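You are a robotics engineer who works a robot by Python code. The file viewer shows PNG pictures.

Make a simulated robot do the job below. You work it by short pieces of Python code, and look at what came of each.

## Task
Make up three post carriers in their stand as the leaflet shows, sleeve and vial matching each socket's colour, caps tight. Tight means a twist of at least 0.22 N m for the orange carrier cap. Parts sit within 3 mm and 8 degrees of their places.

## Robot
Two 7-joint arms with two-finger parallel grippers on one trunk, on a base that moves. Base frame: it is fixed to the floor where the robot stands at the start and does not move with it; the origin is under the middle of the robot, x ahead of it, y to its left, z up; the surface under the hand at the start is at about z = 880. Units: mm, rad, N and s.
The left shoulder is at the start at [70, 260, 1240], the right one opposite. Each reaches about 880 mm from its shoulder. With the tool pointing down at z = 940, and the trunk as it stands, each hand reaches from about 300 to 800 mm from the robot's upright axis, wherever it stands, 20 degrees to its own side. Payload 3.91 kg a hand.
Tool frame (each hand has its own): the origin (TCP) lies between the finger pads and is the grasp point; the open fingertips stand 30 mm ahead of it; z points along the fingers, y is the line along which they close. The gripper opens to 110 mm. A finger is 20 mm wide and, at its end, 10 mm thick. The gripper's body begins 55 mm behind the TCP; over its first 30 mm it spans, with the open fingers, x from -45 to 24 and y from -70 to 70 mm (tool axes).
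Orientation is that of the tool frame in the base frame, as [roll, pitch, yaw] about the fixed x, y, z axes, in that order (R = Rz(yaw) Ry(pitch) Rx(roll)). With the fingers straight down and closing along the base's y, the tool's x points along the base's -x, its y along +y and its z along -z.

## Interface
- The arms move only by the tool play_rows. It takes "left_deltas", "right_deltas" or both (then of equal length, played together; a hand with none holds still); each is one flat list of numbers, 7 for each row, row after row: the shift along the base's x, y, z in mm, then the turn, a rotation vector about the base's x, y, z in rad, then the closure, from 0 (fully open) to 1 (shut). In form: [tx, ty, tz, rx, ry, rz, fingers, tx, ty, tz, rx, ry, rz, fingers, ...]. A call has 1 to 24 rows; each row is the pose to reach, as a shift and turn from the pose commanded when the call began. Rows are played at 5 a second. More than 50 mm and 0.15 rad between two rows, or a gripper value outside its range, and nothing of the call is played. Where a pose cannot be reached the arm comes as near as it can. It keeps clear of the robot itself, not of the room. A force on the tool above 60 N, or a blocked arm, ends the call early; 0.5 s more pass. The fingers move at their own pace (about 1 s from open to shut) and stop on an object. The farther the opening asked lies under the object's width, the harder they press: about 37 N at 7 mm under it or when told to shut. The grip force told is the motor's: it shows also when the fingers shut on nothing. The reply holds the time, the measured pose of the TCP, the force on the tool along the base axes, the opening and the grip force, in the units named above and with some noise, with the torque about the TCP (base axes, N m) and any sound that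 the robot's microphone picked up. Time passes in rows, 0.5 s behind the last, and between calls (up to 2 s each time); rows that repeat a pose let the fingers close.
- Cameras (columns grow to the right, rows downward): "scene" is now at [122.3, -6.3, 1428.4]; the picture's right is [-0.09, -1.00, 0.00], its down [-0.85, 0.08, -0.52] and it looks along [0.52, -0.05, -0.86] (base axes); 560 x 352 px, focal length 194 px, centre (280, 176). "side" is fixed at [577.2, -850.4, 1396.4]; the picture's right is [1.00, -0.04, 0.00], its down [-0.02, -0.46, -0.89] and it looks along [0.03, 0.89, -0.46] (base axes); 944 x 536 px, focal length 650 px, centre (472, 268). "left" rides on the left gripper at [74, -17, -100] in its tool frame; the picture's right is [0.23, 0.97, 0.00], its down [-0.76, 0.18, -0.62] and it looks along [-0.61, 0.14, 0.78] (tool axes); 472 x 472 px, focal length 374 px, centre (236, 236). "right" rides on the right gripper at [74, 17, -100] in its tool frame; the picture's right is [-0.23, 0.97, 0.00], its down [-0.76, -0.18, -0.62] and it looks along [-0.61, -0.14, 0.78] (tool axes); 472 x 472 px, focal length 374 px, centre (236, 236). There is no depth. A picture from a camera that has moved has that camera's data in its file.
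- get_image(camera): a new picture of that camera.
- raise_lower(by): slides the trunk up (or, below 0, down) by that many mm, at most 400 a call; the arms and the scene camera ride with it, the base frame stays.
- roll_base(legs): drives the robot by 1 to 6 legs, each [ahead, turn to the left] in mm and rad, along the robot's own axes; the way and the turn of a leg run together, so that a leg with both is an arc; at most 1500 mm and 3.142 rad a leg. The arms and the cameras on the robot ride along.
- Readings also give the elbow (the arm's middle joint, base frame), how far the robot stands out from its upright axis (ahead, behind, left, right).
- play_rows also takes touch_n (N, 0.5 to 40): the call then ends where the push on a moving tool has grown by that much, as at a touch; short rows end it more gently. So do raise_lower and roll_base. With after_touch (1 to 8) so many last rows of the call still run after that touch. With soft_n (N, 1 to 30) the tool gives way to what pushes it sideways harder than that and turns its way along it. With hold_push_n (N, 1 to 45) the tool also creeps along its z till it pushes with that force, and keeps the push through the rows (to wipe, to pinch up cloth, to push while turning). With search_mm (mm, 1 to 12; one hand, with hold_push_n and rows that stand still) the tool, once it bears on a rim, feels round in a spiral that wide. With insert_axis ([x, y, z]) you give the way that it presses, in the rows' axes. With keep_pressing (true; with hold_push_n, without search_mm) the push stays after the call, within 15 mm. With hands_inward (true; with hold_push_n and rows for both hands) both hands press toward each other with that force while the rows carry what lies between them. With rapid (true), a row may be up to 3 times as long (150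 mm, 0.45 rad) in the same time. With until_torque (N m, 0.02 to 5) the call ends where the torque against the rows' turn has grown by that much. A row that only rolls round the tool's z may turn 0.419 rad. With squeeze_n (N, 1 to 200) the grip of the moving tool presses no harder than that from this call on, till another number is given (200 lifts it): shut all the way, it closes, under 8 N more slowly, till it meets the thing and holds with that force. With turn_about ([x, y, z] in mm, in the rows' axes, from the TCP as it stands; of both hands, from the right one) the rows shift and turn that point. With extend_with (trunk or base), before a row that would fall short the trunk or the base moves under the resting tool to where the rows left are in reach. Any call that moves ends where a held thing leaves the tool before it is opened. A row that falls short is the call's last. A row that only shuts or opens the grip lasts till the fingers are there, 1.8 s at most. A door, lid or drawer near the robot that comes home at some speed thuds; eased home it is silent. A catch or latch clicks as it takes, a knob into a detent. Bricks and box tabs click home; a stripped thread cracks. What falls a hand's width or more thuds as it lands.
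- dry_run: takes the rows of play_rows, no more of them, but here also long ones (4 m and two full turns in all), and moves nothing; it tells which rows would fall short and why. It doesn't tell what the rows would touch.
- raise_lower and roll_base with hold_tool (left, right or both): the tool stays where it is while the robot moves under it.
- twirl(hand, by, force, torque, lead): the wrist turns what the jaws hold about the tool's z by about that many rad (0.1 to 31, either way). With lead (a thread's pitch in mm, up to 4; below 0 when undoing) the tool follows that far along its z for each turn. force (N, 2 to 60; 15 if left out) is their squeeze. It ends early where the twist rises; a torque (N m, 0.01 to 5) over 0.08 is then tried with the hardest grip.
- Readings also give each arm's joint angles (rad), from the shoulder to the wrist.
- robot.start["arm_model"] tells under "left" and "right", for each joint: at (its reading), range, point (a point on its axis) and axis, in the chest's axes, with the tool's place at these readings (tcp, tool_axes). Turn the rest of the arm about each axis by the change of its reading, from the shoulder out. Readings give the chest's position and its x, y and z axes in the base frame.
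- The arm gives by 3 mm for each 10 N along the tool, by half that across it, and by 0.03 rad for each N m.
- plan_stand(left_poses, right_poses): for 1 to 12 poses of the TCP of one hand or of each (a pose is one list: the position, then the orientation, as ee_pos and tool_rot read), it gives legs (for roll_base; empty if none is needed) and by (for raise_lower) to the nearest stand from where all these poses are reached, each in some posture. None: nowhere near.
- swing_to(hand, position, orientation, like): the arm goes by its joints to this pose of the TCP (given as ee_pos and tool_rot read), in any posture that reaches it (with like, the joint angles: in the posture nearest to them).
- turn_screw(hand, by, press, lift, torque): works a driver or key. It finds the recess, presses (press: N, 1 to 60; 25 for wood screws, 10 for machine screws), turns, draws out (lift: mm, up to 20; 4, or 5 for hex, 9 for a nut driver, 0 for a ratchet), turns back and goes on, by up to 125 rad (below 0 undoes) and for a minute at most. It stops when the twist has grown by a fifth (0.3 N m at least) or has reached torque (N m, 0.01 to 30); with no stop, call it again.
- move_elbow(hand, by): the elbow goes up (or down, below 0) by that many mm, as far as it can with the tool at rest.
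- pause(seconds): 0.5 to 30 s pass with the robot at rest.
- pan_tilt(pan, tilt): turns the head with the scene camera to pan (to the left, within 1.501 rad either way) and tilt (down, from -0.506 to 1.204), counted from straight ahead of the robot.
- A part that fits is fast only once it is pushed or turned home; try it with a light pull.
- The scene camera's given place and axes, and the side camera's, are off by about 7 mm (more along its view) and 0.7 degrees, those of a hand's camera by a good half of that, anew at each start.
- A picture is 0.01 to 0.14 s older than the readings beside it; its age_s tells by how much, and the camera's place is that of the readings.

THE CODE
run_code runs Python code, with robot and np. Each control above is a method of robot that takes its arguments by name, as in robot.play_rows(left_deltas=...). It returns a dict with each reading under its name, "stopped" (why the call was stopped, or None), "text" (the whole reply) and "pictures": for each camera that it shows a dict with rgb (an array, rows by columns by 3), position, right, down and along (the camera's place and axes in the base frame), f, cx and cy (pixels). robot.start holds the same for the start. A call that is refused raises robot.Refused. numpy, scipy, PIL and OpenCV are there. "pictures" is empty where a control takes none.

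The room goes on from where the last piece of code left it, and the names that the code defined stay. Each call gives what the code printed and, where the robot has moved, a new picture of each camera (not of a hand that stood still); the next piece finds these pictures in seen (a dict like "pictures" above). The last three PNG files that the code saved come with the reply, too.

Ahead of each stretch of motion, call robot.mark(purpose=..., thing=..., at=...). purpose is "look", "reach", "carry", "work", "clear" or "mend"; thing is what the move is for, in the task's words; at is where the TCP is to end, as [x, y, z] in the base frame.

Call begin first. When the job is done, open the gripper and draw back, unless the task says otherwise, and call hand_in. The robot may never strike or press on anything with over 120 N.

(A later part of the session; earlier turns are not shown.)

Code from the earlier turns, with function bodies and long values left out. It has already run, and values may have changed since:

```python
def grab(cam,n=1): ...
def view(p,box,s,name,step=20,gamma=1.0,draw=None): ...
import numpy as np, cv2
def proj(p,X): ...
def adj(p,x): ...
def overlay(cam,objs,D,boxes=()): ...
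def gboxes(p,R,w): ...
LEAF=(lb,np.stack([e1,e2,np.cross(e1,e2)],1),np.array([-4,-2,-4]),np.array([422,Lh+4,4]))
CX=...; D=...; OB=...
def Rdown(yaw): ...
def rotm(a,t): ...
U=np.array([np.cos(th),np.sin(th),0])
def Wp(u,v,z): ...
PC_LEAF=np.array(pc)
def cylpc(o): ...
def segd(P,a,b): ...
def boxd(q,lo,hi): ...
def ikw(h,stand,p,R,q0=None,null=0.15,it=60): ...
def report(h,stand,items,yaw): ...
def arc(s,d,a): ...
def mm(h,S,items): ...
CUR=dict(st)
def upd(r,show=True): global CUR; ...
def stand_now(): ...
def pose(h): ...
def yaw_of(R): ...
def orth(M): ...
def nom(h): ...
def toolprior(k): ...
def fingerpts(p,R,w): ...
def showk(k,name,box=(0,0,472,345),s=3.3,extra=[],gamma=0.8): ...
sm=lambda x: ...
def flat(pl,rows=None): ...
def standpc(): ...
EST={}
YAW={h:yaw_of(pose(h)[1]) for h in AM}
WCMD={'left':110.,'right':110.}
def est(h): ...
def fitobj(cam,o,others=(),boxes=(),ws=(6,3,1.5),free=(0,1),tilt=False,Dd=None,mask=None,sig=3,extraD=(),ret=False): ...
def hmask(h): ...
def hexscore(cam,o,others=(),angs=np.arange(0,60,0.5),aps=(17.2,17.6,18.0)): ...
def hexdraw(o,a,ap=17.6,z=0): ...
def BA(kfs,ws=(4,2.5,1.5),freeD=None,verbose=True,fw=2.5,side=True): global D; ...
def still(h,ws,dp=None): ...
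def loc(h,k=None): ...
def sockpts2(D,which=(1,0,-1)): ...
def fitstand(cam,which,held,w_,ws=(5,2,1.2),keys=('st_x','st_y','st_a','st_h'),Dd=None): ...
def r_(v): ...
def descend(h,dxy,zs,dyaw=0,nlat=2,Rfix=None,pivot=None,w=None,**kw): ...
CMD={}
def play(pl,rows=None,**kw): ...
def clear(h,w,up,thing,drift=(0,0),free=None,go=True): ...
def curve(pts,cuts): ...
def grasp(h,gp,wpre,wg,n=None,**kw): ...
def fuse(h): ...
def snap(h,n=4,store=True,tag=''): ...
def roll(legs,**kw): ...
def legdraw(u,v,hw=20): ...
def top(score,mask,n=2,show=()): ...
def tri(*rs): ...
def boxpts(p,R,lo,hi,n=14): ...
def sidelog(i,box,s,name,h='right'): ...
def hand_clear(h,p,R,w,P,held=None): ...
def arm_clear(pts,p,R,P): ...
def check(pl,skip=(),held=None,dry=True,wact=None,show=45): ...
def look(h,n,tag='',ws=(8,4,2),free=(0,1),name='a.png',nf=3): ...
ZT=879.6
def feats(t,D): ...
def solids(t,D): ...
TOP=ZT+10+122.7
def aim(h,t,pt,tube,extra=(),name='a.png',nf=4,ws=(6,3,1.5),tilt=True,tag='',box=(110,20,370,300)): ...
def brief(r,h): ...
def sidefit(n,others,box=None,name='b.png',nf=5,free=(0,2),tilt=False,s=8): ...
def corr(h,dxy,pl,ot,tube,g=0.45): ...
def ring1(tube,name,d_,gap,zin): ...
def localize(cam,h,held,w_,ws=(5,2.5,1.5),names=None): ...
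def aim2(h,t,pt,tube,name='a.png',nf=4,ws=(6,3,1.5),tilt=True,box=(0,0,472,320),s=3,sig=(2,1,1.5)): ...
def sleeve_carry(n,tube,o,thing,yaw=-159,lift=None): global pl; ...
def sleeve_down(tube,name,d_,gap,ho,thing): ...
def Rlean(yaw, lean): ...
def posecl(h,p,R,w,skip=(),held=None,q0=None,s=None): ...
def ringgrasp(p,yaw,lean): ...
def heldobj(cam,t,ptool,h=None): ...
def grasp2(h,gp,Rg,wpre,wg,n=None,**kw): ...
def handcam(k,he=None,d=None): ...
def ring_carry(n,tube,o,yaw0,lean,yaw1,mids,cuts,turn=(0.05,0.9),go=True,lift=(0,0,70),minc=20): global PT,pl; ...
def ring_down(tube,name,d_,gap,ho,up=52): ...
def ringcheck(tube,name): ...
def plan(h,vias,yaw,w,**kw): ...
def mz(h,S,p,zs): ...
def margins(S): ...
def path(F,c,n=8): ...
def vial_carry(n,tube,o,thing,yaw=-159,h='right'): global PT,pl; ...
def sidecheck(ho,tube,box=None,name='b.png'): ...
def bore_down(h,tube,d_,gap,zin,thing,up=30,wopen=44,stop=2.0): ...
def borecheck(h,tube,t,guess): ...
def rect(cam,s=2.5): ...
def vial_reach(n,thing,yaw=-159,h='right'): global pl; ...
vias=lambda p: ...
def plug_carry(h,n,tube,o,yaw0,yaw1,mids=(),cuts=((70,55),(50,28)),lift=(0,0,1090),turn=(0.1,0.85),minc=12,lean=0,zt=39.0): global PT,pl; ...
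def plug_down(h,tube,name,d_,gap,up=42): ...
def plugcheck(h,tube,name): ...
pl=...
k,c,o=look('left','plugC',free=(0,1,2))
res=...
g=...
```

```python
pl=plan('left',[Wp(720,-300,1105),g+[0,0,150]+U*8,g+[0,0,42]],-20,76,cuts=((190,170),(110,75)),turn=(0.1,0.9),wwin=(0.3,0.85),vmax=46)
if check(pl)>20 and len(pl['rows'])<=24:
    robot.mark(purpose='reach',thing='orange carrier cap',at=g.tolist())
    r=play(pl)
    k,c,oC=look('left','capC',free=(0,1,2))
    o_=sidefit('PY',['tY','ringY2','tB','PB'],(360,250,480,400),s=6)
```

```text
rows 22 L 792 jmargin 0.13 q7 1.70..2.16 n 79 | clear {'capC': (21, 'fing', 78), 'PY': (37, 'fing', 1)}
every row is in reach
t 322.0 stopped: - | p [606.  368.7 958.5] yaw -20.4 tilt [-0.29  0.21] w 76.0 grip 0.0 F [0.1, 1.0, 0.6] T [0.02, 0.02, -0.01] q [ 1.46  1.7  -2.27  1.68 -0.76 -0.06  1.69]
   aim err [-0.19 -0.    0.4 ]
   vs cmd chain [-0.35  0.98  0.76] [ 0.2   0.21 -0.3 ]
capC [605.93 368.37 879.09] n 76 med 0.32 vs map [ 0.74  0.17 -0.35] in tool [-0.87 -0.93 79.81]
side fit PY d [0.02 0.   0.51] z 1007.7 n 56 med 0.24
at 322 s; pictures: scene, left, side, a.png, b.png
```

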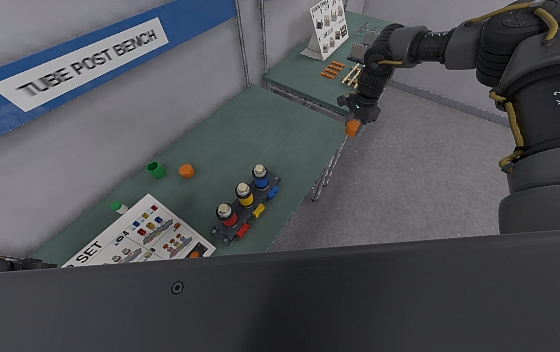

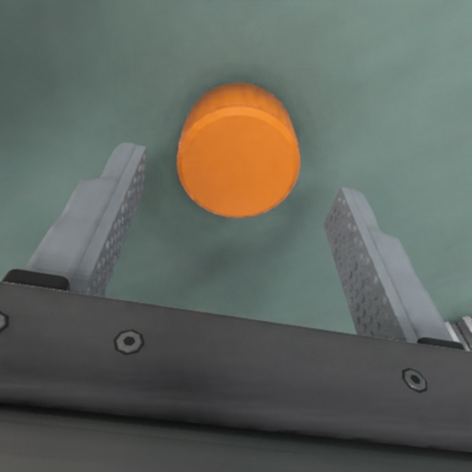

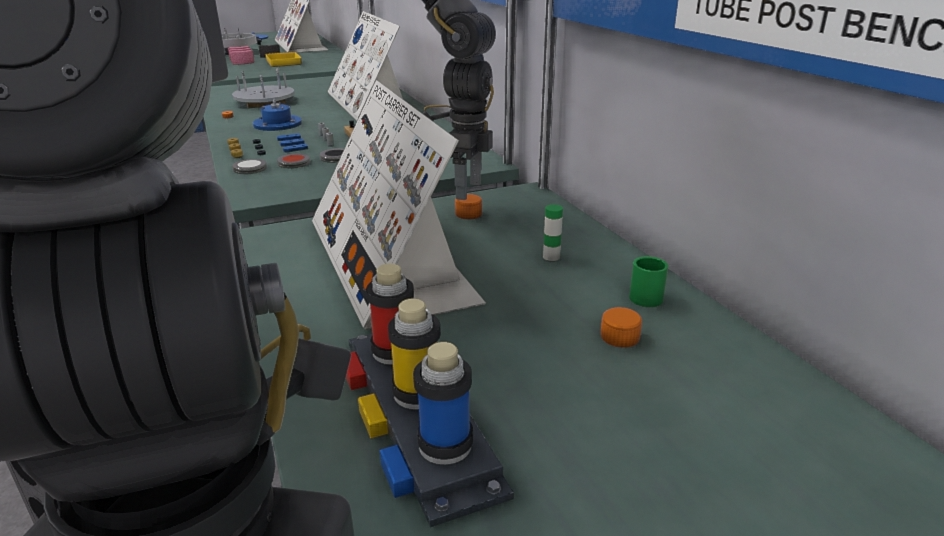

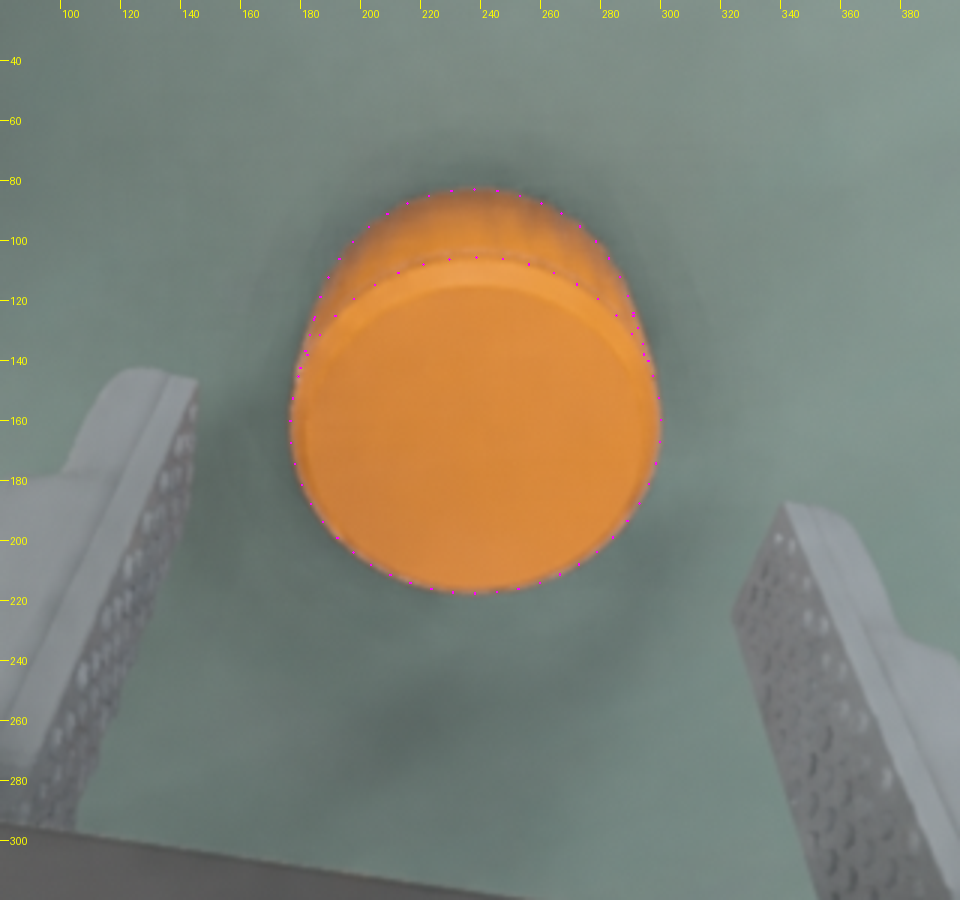

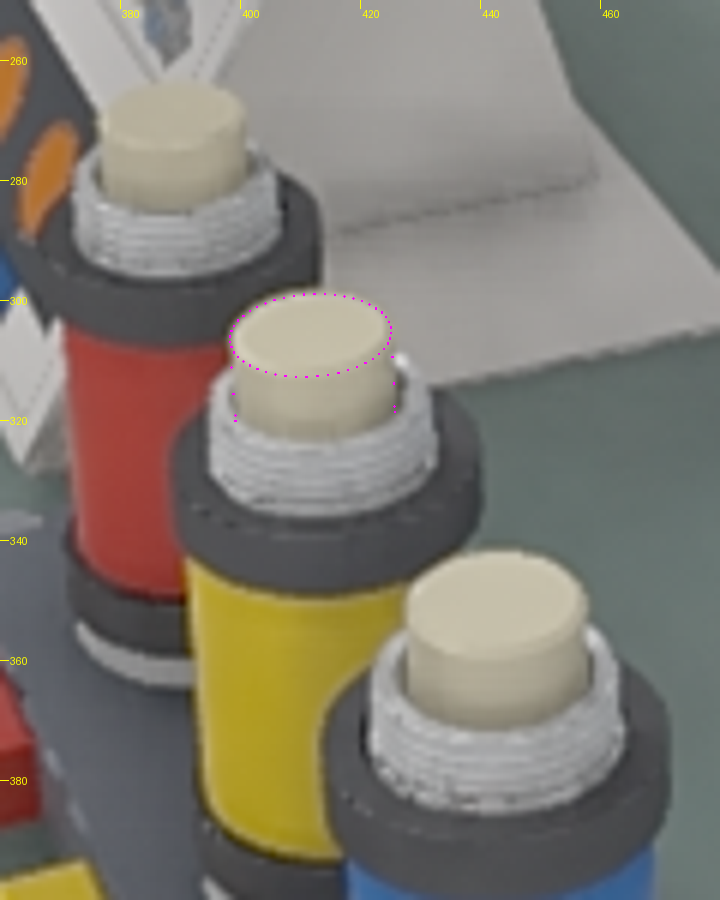

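```python
fuse('right'); PTR=np.array([0,0,35.7])
hover=np.r_[OB['tB']['p'][:2],TOP+20+35.7]
pl=plan('right',[hover+[0,0,40],hover],-56,47.5,cuts=((70,30),),turn=(0.1,0.9))
if check(pl,held=(27,5,35.7),wact=53)>4:
    robot.mark(purpose='carry',thing='orange carrier cap',at=(hover-[0,0,29]).tolist())
    r=play(pl)
    dxy,gap,ho,ot=aim2('right','cap',PTR,'tB',box=(80,0,400,300),s=3,tilt=False,sig=(2,1,0.7)); d_=corr('right',dxy,pl,ot,'tB')
    sidecheck(ho,'tB')
```

```text
rows 13 L 396 jmargin 0.19 q7 -2.66..-2.52 n 39 | clear {'PB': (8, 'held', 38), 'tB': (21, 'held', 38), 'ringB2': (34, 'held', 38)}
every row is in reach
t 324.9 stopped: - | p [ 560.2 -323.8 1067.3] yaw -56.2 tilt [0.01 0.35] w 52.7 grip 26.0 F [-0.2, -0.8, 0.0] T [0.0, -0.02, -0.02] q [ 1.68 -0.2  -2.1   1.34 -1.05  0.23 -2.7 ]
   aim err [ 0.02 -0.31 -0.7 ]
held in tool [-0.85 -0.21 36.15] axis [ 0.12 -0.27] n 60 med 0.22 | loc [-0.17  0.23  0.1 ] [ 0.04  0.37 -0.  ] n 172 med 0.13
dxy [0.18 0.25] gap 19.1
transient [-0.51  0.38] -> correction [-0.05  0.42]
side: held [ 560.14 -324.07 1032.3 ] n 50 [-0.68 -0.61] tube [ 560.36 -323.49  889.48] n 98 | dx 0.22 gap 20.1
at 325 s; pictures: scene, right, side, a.png, b.png
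```

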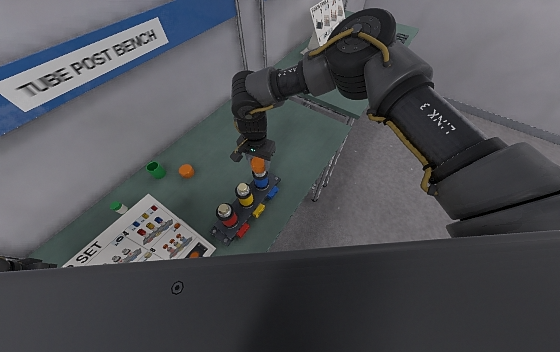

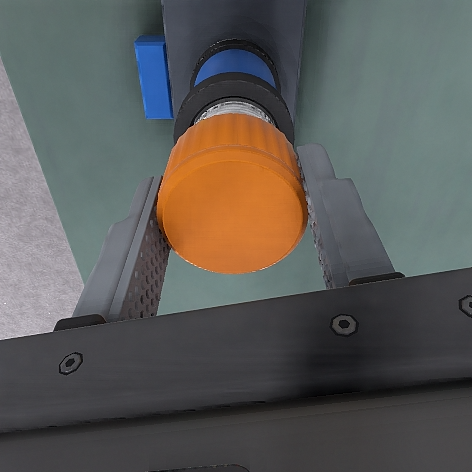

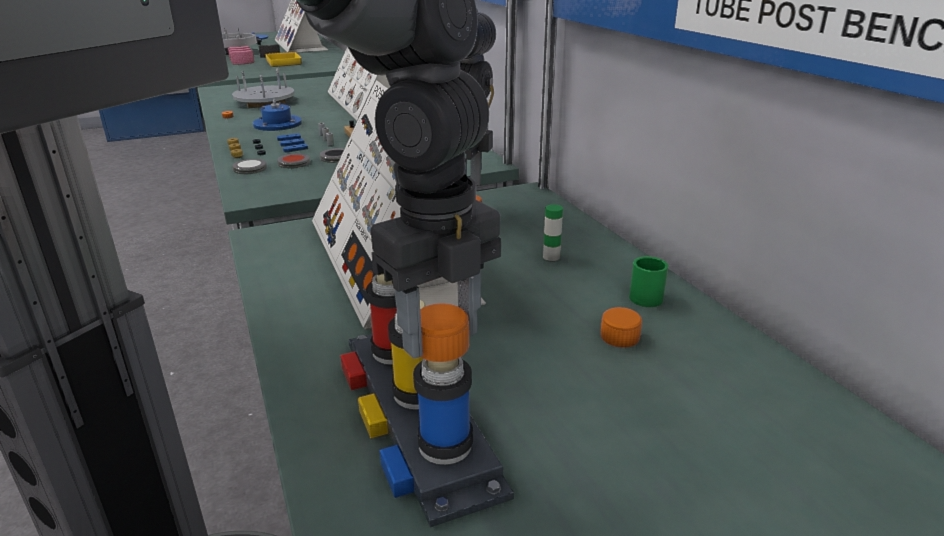

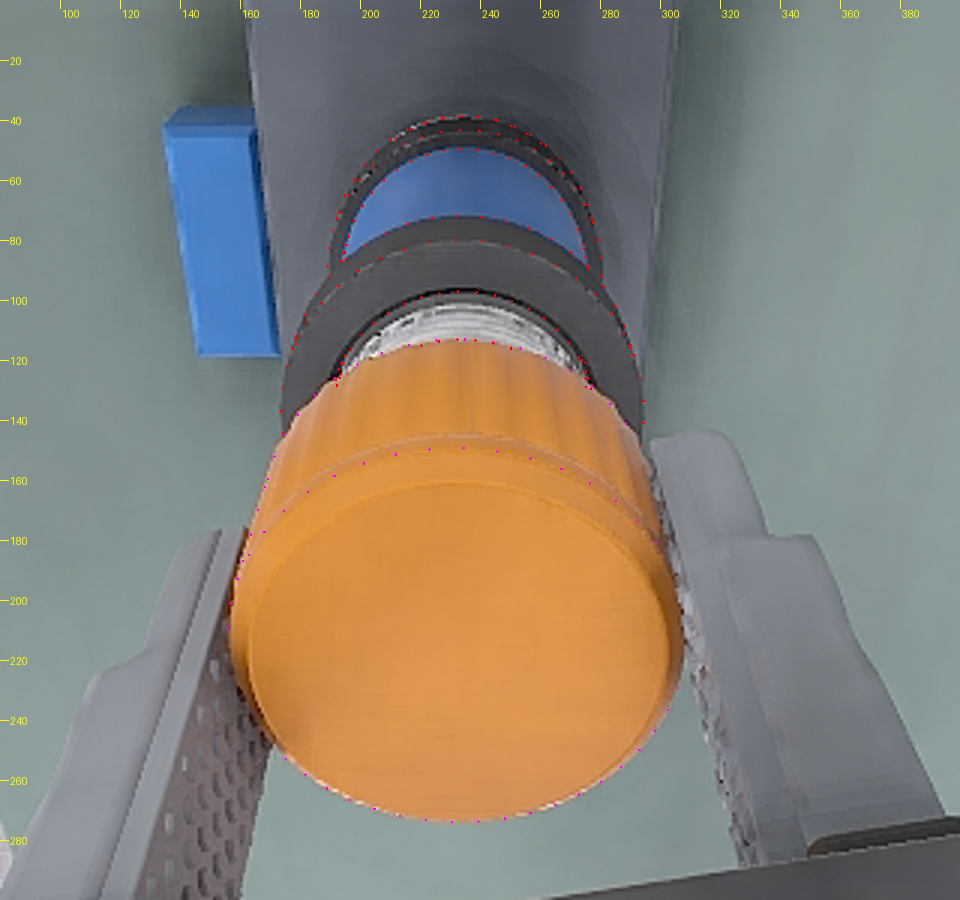

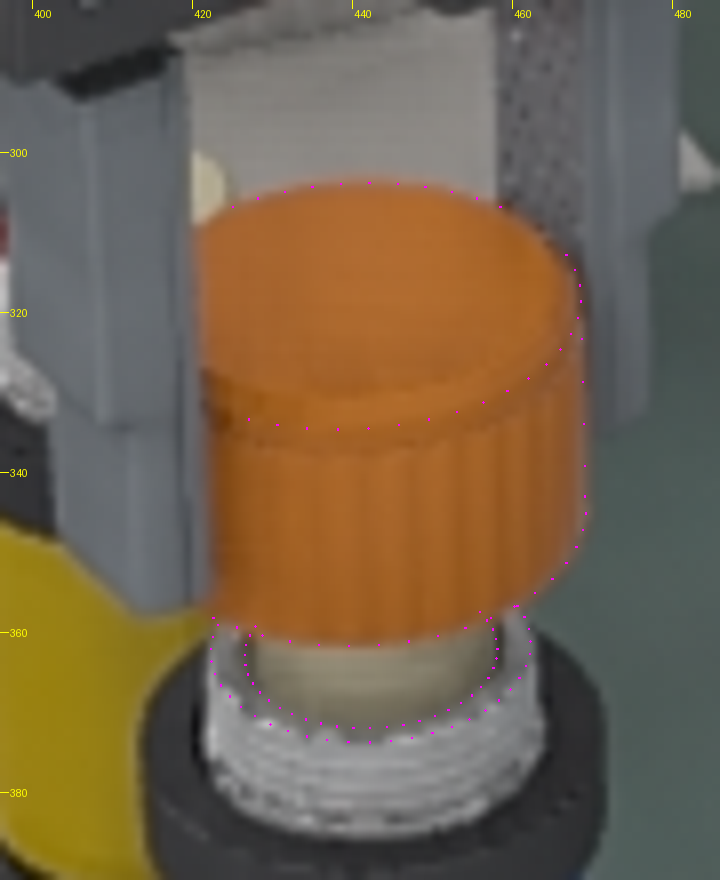

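```python
zs=[3,8,13,17,20,22.5,25,27,29,31,33,35]
z_before=est('right')[0][2]; r=descend('right',np.array([0.1,0.4]),zs,touch_n=4); print(r['text'][:1200])
k,c=fuse('right'); print('went',z_before-c['p'][2],'cap bottom vs rim',c['p'][2]-36.1-TOP)
def capside(tube,zguess,name='b.png',h=None):
    sd=adj(grab('side',6),CX['side']); bx=[LEAF]+gboxes(*pose('left'),CUR['left_width'])+gboxes(*pose('right'),CUR['right_width'])
    oth=[OB[n] for n in OB if n[0] in 'CP' and n[1]!=tube[1]]
    a=fitobj(sd,dict(t='cap',p=np.r_[OB[tube]['p'][:2],zguess]),others=oth,boxes=bx,free=(0,2),ws=(4,2,1.5),tilt=True,sig=(3,3))
    print('side: cap dx %.1f bottom vs rim %.1f'%(a['p'][0]-OB[tube]['p'][0],a['p'][2]-TOP),'n',a['n'],'tilt',np.degrees(a['R'][:2,2]))
    q=proj(sd,OB[tube]['p']+[0,0,120]).astype(int).ravel()
    view(sd,(q[0]-45,q[1]-55,q[0]+45,q[1]+50),8,name,gamma=0.8,draw=overlay(sd,[a]+oth,D,bx)[:1]); return a
capside('tB',c['p'][2]-36.1)
```

```text
t 327.3 stopped: stopped in row 9 (right hand): the force on the tool changed by as much as was asked; the comma | p [ 560.3 -322.5 1042.4] yaw -56.2 tilt [-0.3   0.08] w 52.7 grip 25.3 F [0.5, -0.4, 0.2] T [-0.01, 0.02, 0.01] q [ 1.63 -0.22 -2.14  1.29 -1.03  0.22 -2.72]
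   aim err [-0.54  0.53  9.93]
clock: 327.3
left_ee_pos: [606.2, 368.5, 958.4]
left_tool_rot: [3.14, -0.006, 2.786]
left_contact_force: [-0.9, 0.8, 0.9]
left_wrist_torque: [-0.02, 0.0, -0.02]
left_width: 76.0
left_gripper_force: 0.0
left_joint angles: [1.456, 1.7, -2.272, 1.677, -0.763, -0.063, 1.689]
left_elbow: [458.4, 427.2, 1397.4]
right_ee_pos: [560.3, -322.5, 1042.4]
right_tool_rot: [-3.138, -0.004, 2.161]
right_contact_force: [0.5, -0.4, 0.2]
right_wrist_torque: [-0.01, 0.02, 0.01]
right_width: 52.7
right_gripper_force: 25.3
right_joint angles: [1.634, -0.216, -2.136, 1.286, -1.028, 0.218, -2.717]
right_elbow: [393.9, -454.4, 1418.2]
right joints allow a turn about the tool's z of: [5.934, -0.524]
trunk travel left (down, up): [-923.0, 17.0]
robot x, y, heading: [97.2, -100.8, -0.531]
stands out: [559.0, 284.0, 722.0, 328.0]
chest position: [99.5, -101.2, 1413.2]
chest axes: [[0.8626, -0.5059, -0.0002], [0.5059, 0.8626, -0.0003], [0.0003, 0.0002, 1.0]]
head pan, tilt: [-0.087, 1.026]
stops so far: 3
stopped in row 9 (right hand): the force on the tool changed by as much as was asked; the commanded pose now lies on the row's line, as far along as the tool got
went 24.82923375151495 cap bottom vs rim -5.758059423651275
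side: cap dx 0.5 bottom vs rim -5.1 n 48 tilt [-0.26 -0.85]
at 327 s; pictures: scene, right, side, b.png
```

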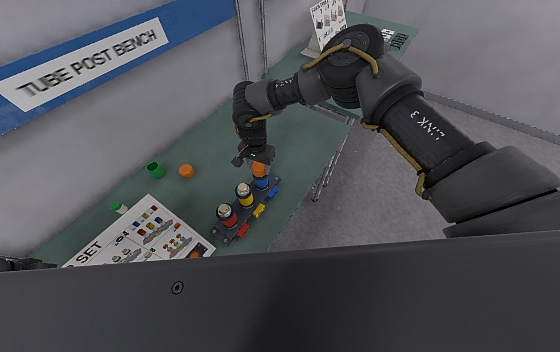

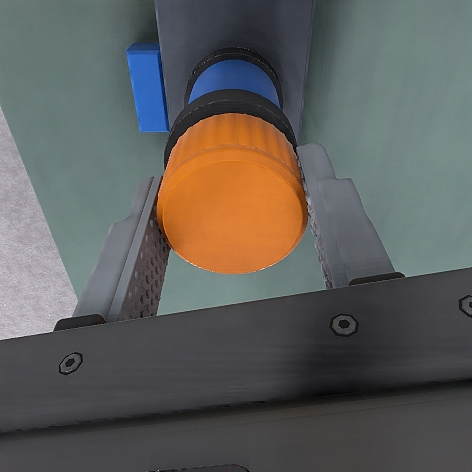

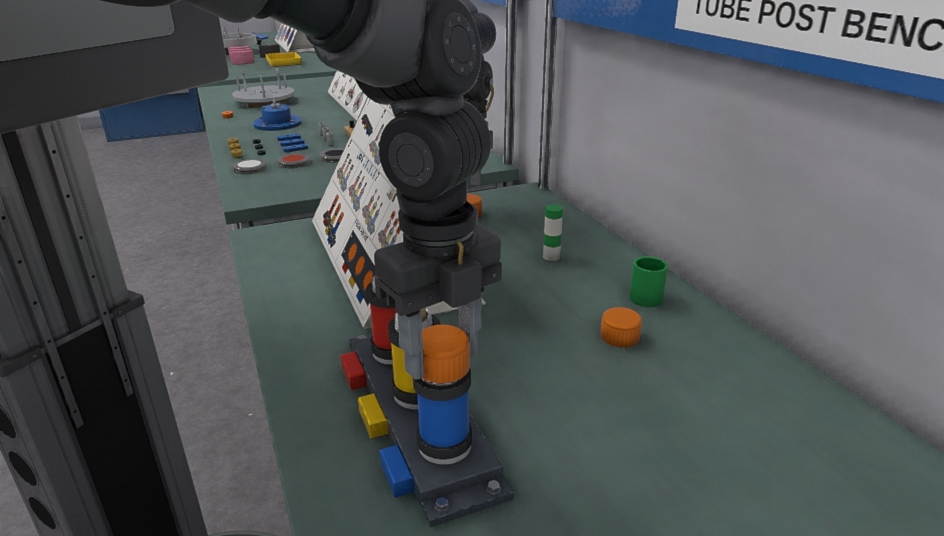

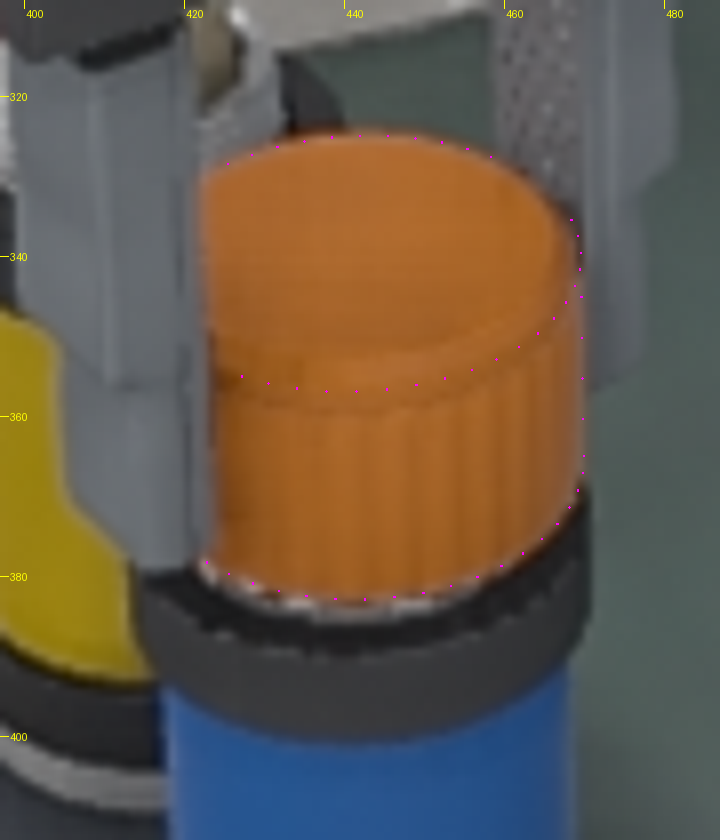

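```python
def rollrows(h,angs,w=None):
    R=pose(h)[1]; z=R[:,2]; w=WCMD[h] if w is None else w; o=[]
    for a in angs: o+=[0.,0.,0.]+[float(v) for v in z*a]+[float(1-w/110)]
    return o
def twist(h,angs,w=None,**kw):
    y0=YAW[h]; q0=CUR[h+'_joint angles'][6]; z0=pose(h)[0][2]
    r=robot.play_rows(**{h+'_deltas':rollrows(h,angs,w)},**kw); upd(r,False); EST.pop(h,None); CMD.pop(h,None)
    dq=abs(CUR[h+'_joint angles'][6]-q0); y=y0-np.degrees(dq)*np.sign(angs[-1]); YAW[h]=y+((yaw_of(pose(h)[1])-y+180)%360-180)
    if w is not None: WCMD[h]=w
    brief(r,h); print('turned %.3f rad, dz %.1f'%(np.radians(y0-YAW[h]),pose(h)[0][2]-z0)); print('\n'.join(l for l in r['text'].split('\n')[16:] if not l.startswith(('chest','head','trunk','robot','stands','right_','left_'))))
    return r
angs=np.cumsum([0.05,0.15]+[0.25]*22); print(angs[-1])
print(robot.dry_run(right_deltas=rollrows('right',angs))['text'])
# camera and finger sweep
p,R=pose('right'); clouds={n:cylpc(o_) for n,o_ in OB.items() if n[-1]!='B' and n[-2]!='B'}; clouds['leaf']=PC_LEAF
print(min((min(hand_clear('right',p-[0,0,8],rotm([0,0,-1],a)@R,54,P).values()),n,round(a,1)) for n,P in clouds.items() for a in np.arange(0,6.2,0.2)))
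```

```text
5.7
every row is in reach
(np.float64(26.640024657121096), 'ringY2', np.float64(2.0))
at 327 s; pictures: scene, side
```

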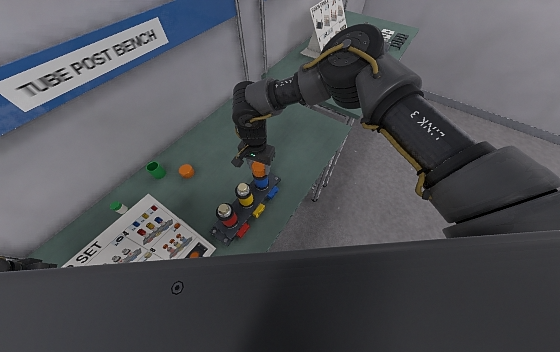

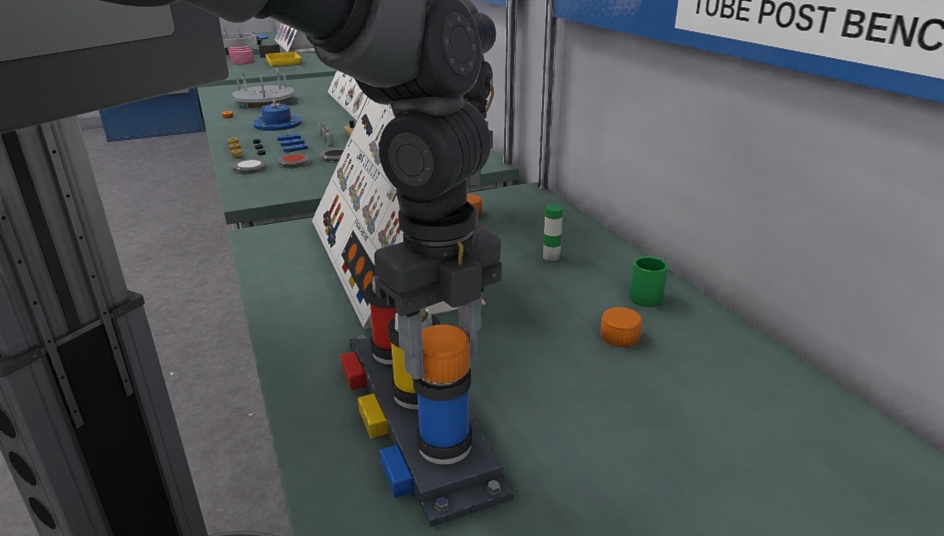

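```python
robot.mark(purpose='work',thing='orange carrier cap',at=(pose('right')[0]-[0,0,5]).tolist())
r=twist('right',angs,hold_push_n=5,until_torque=0.15,squeeze_n=13)
capside('tB',pose('right')[0][2]-36.1)
```

```text
t 332.6 stopped: - | p [ 560.  -323.1 1039.2] yaw -23.1 tilt [0.07 0.01] w 53.0 grip 15.8 F [0.3, -0.8, 3.7] T [-0.09, 0.09, 0.05] q [ 1.35 -0.14 -1.59  1.13 -1.48 -0.2   2.71]
turned 5.705 rad, dz -3.2
right joints allow a turn about the tool's z of: [0.175, -6.283]
stops so far: 3
side: cap dx -0.4 bottom vs rim -9.2 n 34 tilt [-0.46  0.64]
at 333 s; pictures: scene, right, side, b.png
```

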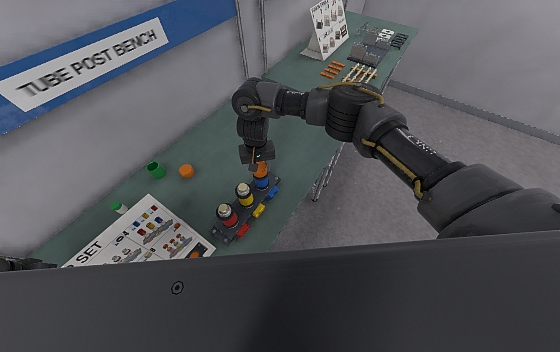

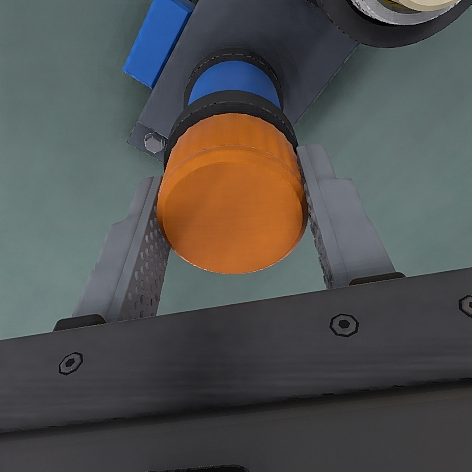

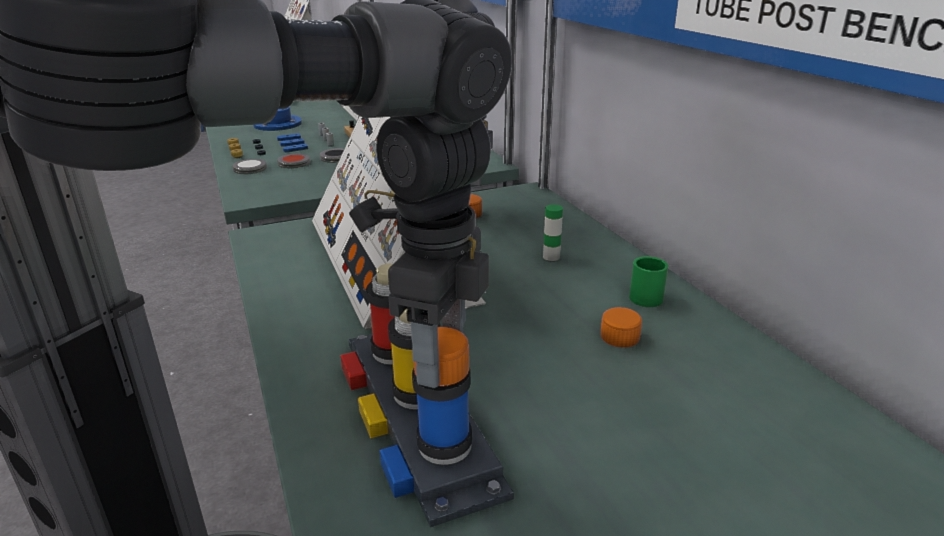

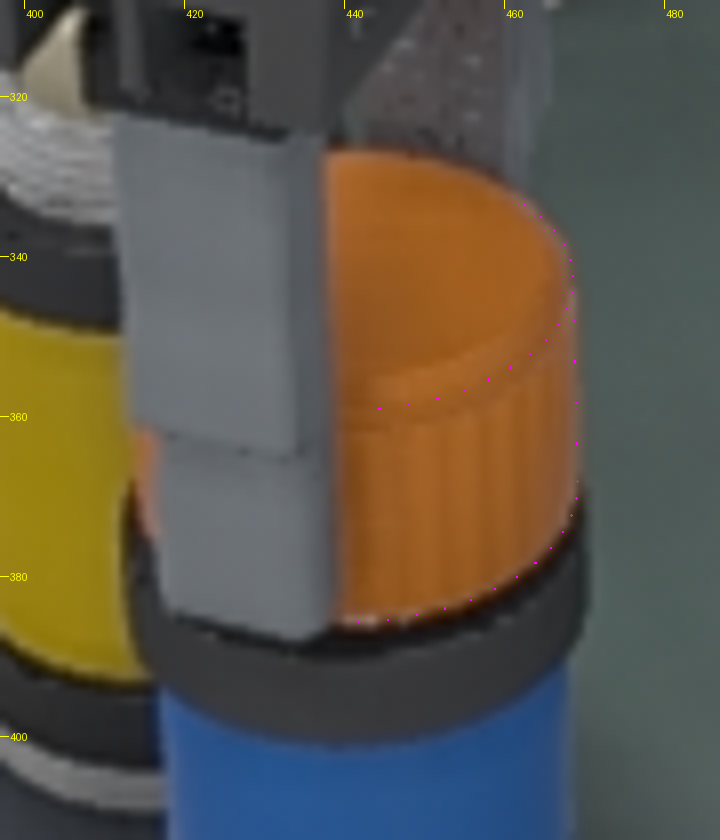

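```python
def rewind(h,back,wopen=63,wg=47.5):
    n=int(np.ceil((back-0.5)/0.41)); st=np.r_[0.25,[(back-0.5)/n]*n,0.25]; a=-np.cumsum(st)
    rows=rollrows(h,[0],wopen)+rollrows(h,a,wopen)+rollrows(h,[a[-1]],wg)
    y0=YAW[h]; r=robot.play_rows(**{h+'_deltas':rows}); upd(r,False); EST.pop(h,None); CMD.pop(h,None); WCMD[h]=wg
    y=y0+np.degrees(back); YAW[h]=y+((yaw_of(pose(h)[1])-y+180)%360-180); brief(r,h); print([l for l in r['text'].split('\n') if 'allow' in l]); return r
r=rewind('right',5.2)
if not r['stopped'] and 51<r['right_width']<55:
    angs=np.cumsum([0.1,0.2]+[0.25]*19); print(angs[-1])
    r=twist('right',angs,hold_push_n=4,until_torque=0.15)
    capside('tB',pose('right')[0][2]-36.1)
```

```text
t 337.3 stopped: - | p [ 559.5 -322.3 1037.7] yaw -84.7 tilt [-0.05  0.17] w 53.1 grip 10.8 F [1.3, 0.5, 0.5] T [0.06, -0.05, 0.0] q [ 1.64 -0.22 -2.16  1.3  -0.99  0.22 -2.2 ]
["right joints allow a turn about the tool's z of: [5.411, -1.047]"]
5.05
t 342.0 stopped: - | p [ 559.8 -323.  1035.4] yaw -14.1 tilt [-0.14  0.13] w 52.9 grip 11.1 F [1.1, -0.1, 3.4] T [-0.06, -0.08, 0.03] q [ 1.34 -0.14 -1.59  1.12 -1.48 -0.2   2.54]
turned 5.052 rad, dz -2.3
right joints allow a turn about the tool's z of: [0.349, -6.109]
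stops so far: 3
side: cap dx 0.5 bottom vs rim -11.7 n 24 tilt [ 0.36 -0.37]
at 342 s; pictures: scene, right, side, b.png
```

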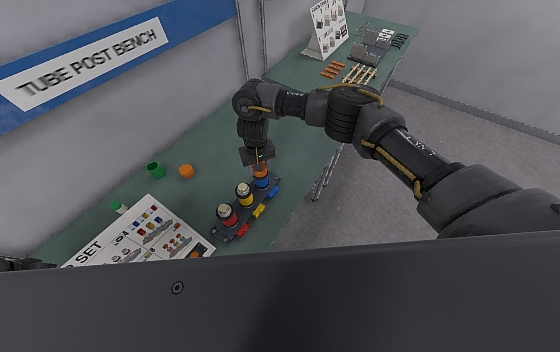

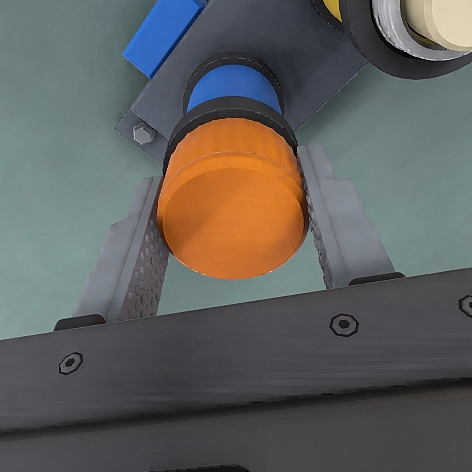

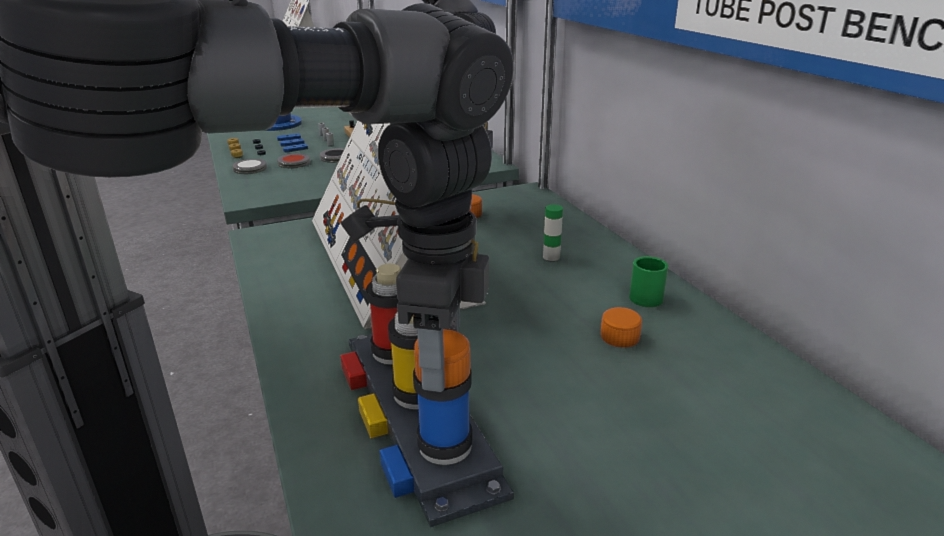

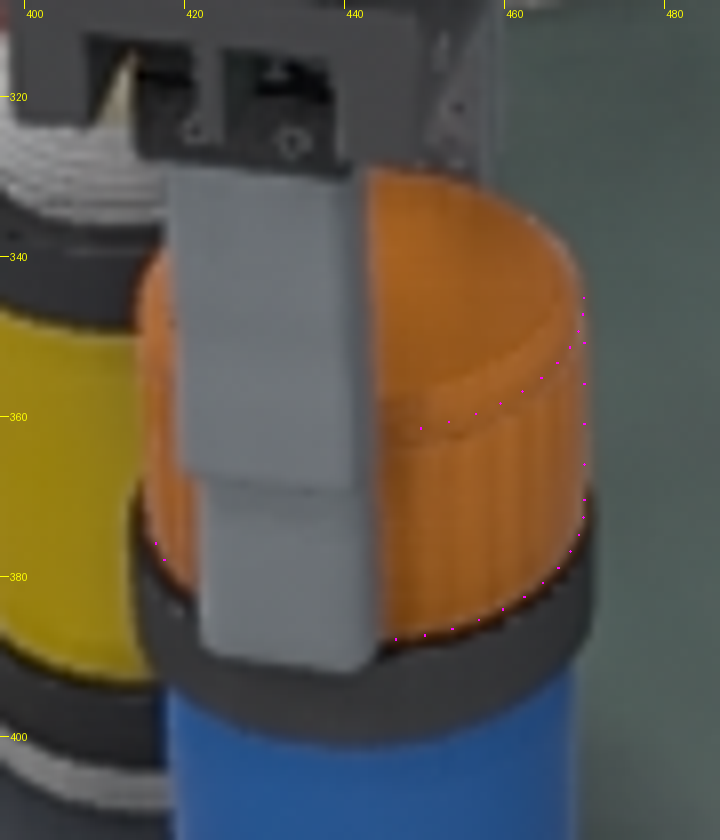

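```python
def rewind(h,back,wopen=63,wg=47.5,up=1.5):
    n=int(np.ceil((back-0.39)/0.41)); st=np.r_[0.14,[(back-0.39)/n]*n,0.25]; a=-np.cumsum(st)
    rows=np.array(rollrows(h,a,wopen)+rollrows(h,[a[-1]],wg)).reshape(-1,7); rows[:,2]=up
    rows=rollrows(h,[0],wopen)+rows.ravel().tolist()
    y0=YAW[h]; r=robot.play_rows(**{h+'_deltas':rows}); upd(r,False); EST.pop(h,None); CMD.pop(h,None); WCMD[h]=wg
    y=y0+np.degrees(back); YAW[h]=y+((yaw_of(pose(h)[1])-y+180)%360-180); brief(r,h); print([l for l in r['text'].split('\n') if 'allow' in l]); return r
r=rewind('right',5.2,up=2)
if not r['stopped'] and 51<r['right_width']<55:
    angs=np.cumsum([0.1,0.2]+[0.23]*22); print(angs[-1])
    r=twist('right',angs,hold_push_n=4,until_torque=0.15)
    capside('tB',TOP-13)
```

```text
t 346.7 stopped: - | p [ 559.4 -321.7 1036. ] yaw -75.8 tilt [ 0.21 -0.  ] w 53.1 grip 10.4 F [0.8, -0.9, 0.2] T [-0.01, 0.16, -0.01] q [ 1.63 -0.22 -2.14  1.3  -1.01  0.2  -2.37]
["right joints allow a turn about the tool's z of: [5.585, -0.873]"]
5.360000000000002
t 349.4 stopped: stopped in row 11 (right hand): the torque grew by the amount asked; the commanded pose is now  | p [ 559.6 -323.9 1034.5] yaw 168.3 tilt [ 0.42 -0.24] w 53.4 grip 11.0 F [0.7, -1.3, 0.8] T [0.03, 0.01, -0.28] q [ 1.43 -0.15 -1.76  1.18 -1.36 -0.07 -0.56]
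turned 2.023 rad, dz -1.5
right joints allow a turn about the tool's z of: [3.491, -2.967]
stops so far: 3
stopped in row 11 (right hand): the torque grew by the amount asked; the commanded pose is now the measured one
side: cap dx 0.2 bottom vs rim -11.6 n 44 tilt [ 0.71 -2.93]
at 349 s; pictures: scene, right, side, b.png
```

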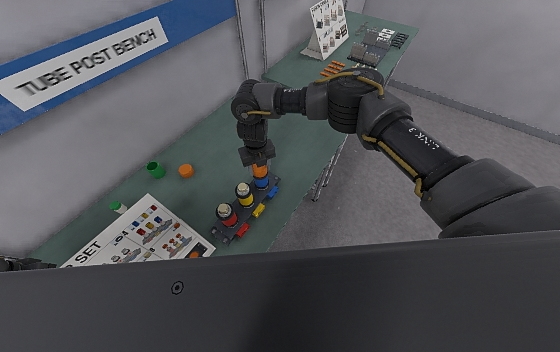

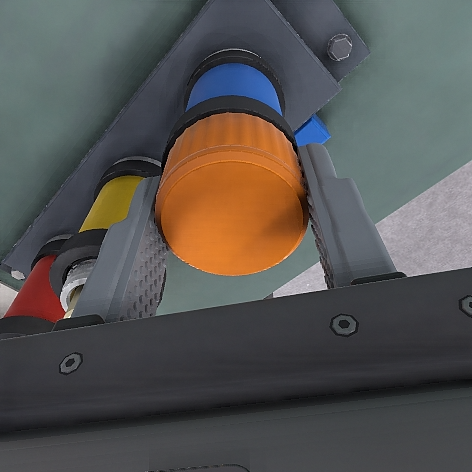

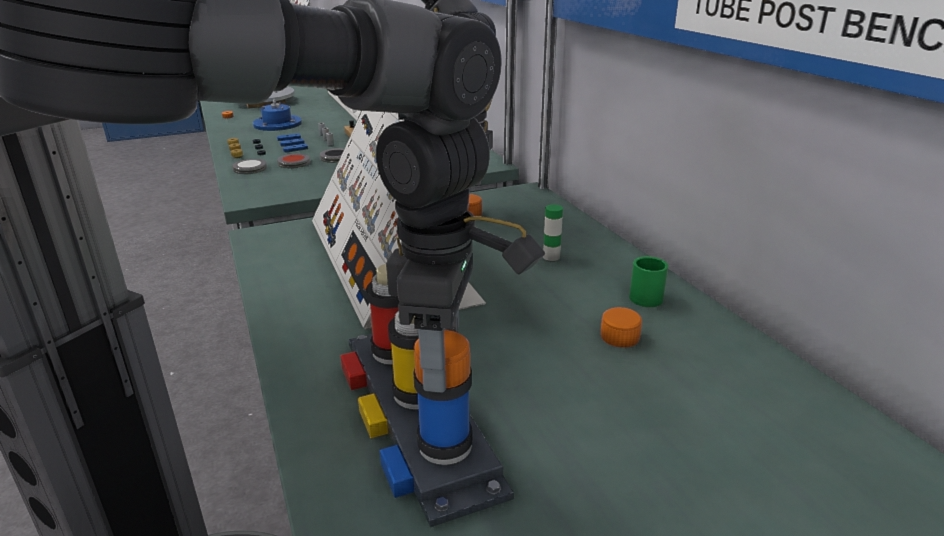

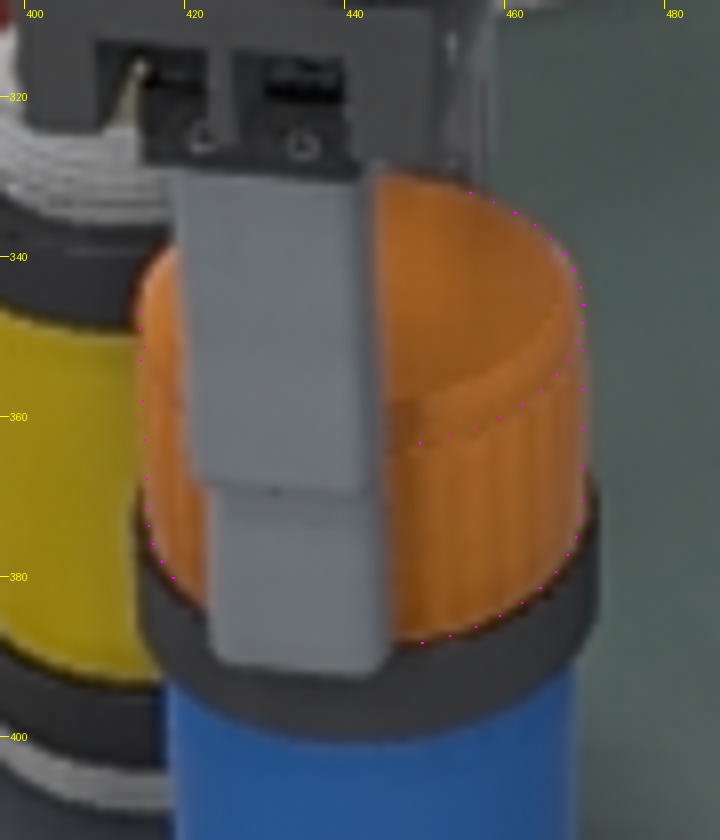

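```python
for i in range(3):
    r=robot.get_image(camera='right'); print({k_:v for k_,v in r.items() if k_ not in('pictures','text')}, r['text'][:300])
```

```text
{'stopped': None, 'taken': ''} taken
{'stopped': None, 'taken': ''} taken
{'stopped': None, 'taken': ''} taken
at 349 s; pictures: none, as the robot has not moved
```

```python
angs=np.cumsum([0.025]*16)
r=twist('right',angs,until_torque=0.55,squeeze_n=17)
print(r['text'][-400:])
```

```text
t 352.1 stopped: stopped in row 10 (right hand): the torque grew by the amount asked; the commanded pose is now  | p [ 561.6 -322.3 1034.4] yaw 157.5 tilt [ 0.14 -0.41] w 53.5 grip 17.8 F [-0.4, -0.2, 0.3] T [-0.04, -0.01, -0.02] q [ 1.51 -0.17 -1.91  1.22 -1.24  0.05 -0.29]
turned 0.189 rad, dz -0.1
right joints allow a turn about the tool's z of: [3.316, -3.142]
stops so far: 3
stopped in row 10 (right hand): the torque grew by the amount asked; the commanded pose is now the measured one
 (down, up): [-918.0, 22.0]
robot x, y, heading: [97.2, -100.8, -0.531]
stands out: [612.0, 284.0, 722.0, 326.0]
chest position: [98.3, -101.5, 1408.2]
chest axes: [[0.8626, -0.506, -0.0001], [0.506, 0.8626, -0.0002], [0.0002, 0.0001, 1.0]]
head pan, tilt: [-0.087, 1.026]
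stops so far: 3
stopped in row 10 (right hand): the torque grew by the amount asked; the commanded pose is now the measured one
at 352 s; pictures: scene, right, side
```

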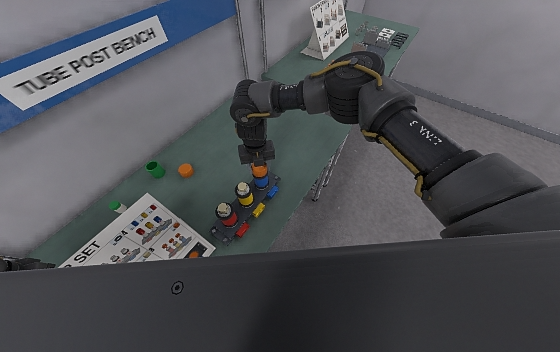

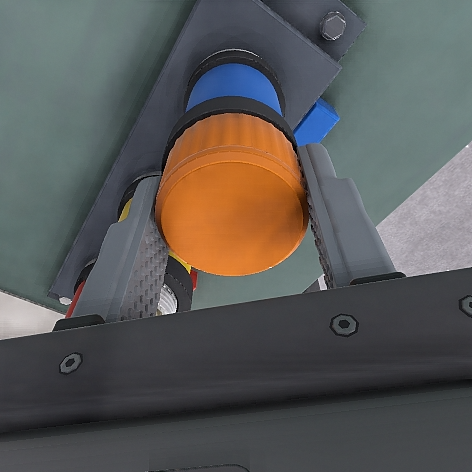

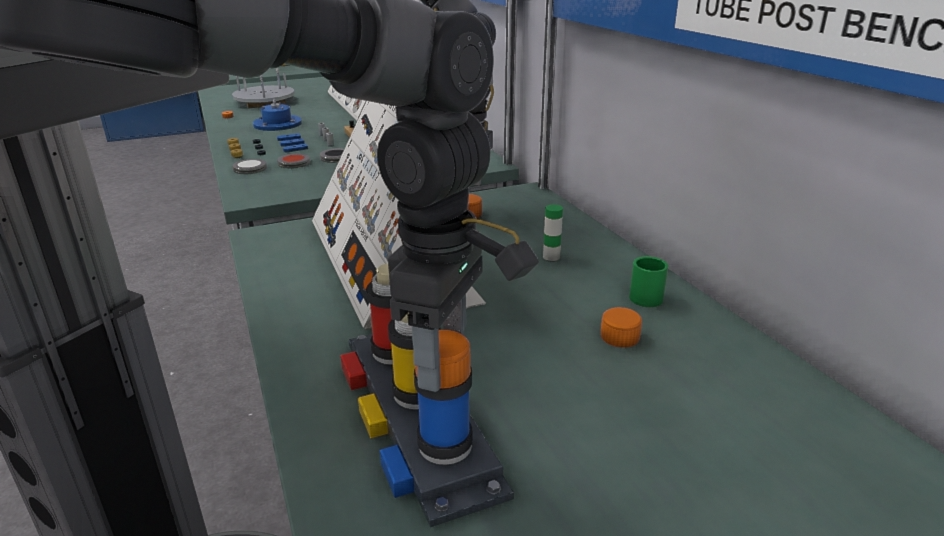

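```python
angs=np.cumsum([0.02]*14)
r=twist('right',angs,until_torque=0.33)
print(r['text'][-200:])
```

```text
t 353.1 stopped: stopped in row 3 (right hand): the torque grew by the amount asked; the commanded pose is now t | p [ 561.8 -322.2 1034.5] yaw 157.1 tilt [ 0.22 -0.5 ] w 53.5 grip 18.0 F [-1.0, -0.8, 0.4] T [0.02, 0.03, 0.06] q [ 1.51 -0.18 -1.91  1.22 -1.25  0.05 -0.29]
turned 0.006 rad, dz 0.1
right joints allow a turn about the tool's z of: [3.316, -3.142]
stops so far: 3
stopped in row 3 (right hand): the torque grew by the amount asked; the commanded pose is now the measured one
 0.8626, -0.0002], [0.0001, 0.0002, 1.0]]
head pan, tilt: [-0.087, 1.026]
stops so far: 3
stopped in row 3 (right hand): the torque grew by the amount asked; the commanded pose is now the measured one
at 353 s; pictures: scene, side
```

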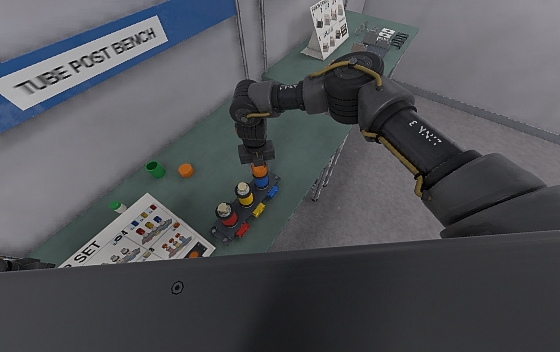

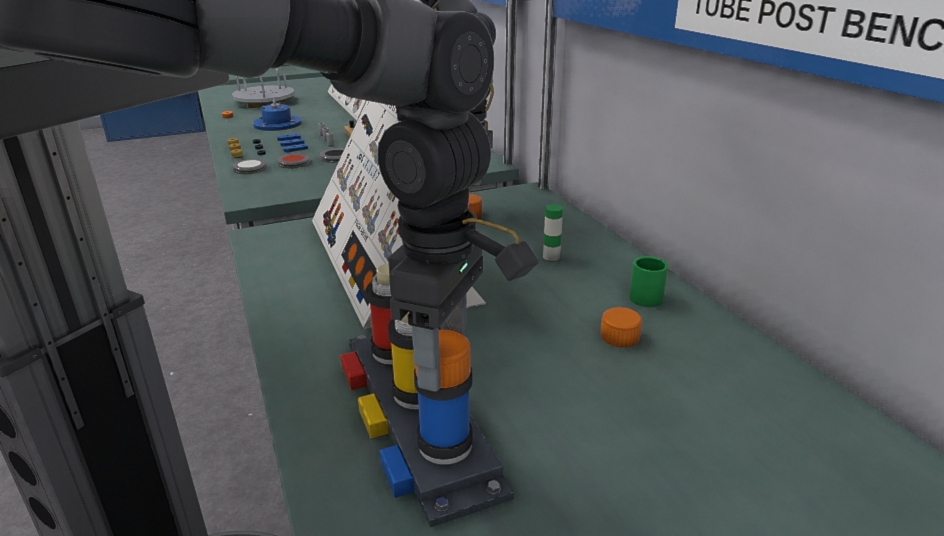

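```python
fuse('right'); p0,R0=est('right'); end=Wp(160,-680,1105)
pl=plan('right',[p0+[0,0,85],end],YAW['right'],68,cuts=((42,90),),w0=68,Rend=R0,acc=13)
OB['CB']=dict(t='cap',p=np.r_[OB['tB']['p'][:2],TOP-12.3],dz=TOP-12.3-ZT)
if check(pl)>3:
    pl['rows']=[(p0,R0,68)]+pl['rows']
    robot.mark(purpose='clear',thing='orange carrier cap',at=end.tolist())
    r=play(pl,squeeze_n=200)
    capside('tB',TOP-12.3)
```

```text
rows 14 L 368 jmargin 0.22 q7 -0.41..-0.11 n 36 | clear {'CB': (5, 'fing', 0), 'ringB2': (7, 'fing', 0), 'tB': (12, 'fing', 0), 'PB': (17, 'fing', 0), 'SB': (22, 'fing', 0), 'ringY2': (33, 'fing', 0), 'tY': (40, 'fing', 0), 'SY': (41, 'fing', 0), 'PY': (42, 'fing', 0)}
every row is in reach
t 356.8 stopped: - | p [ 390.  -579.1 1106.9] yaw 157.1 tilt [ 0.22 -0.5 ] w 68.1 grip 0.1 F [-0.4, 0.2, -0.1] T [-0.04, 0.0, -0.02] q [ 1.77  0.62 -2.03  1.91 -1.2   0.04 -0.44]
   aim err [-2.85 -1.46  1.9 ]
side: cap dx 0.4 bottom vs rim -11.8 n 81 tilt [ 0.17 -0.54]
at 357 s; pictures: scene, right, side, b.png
```

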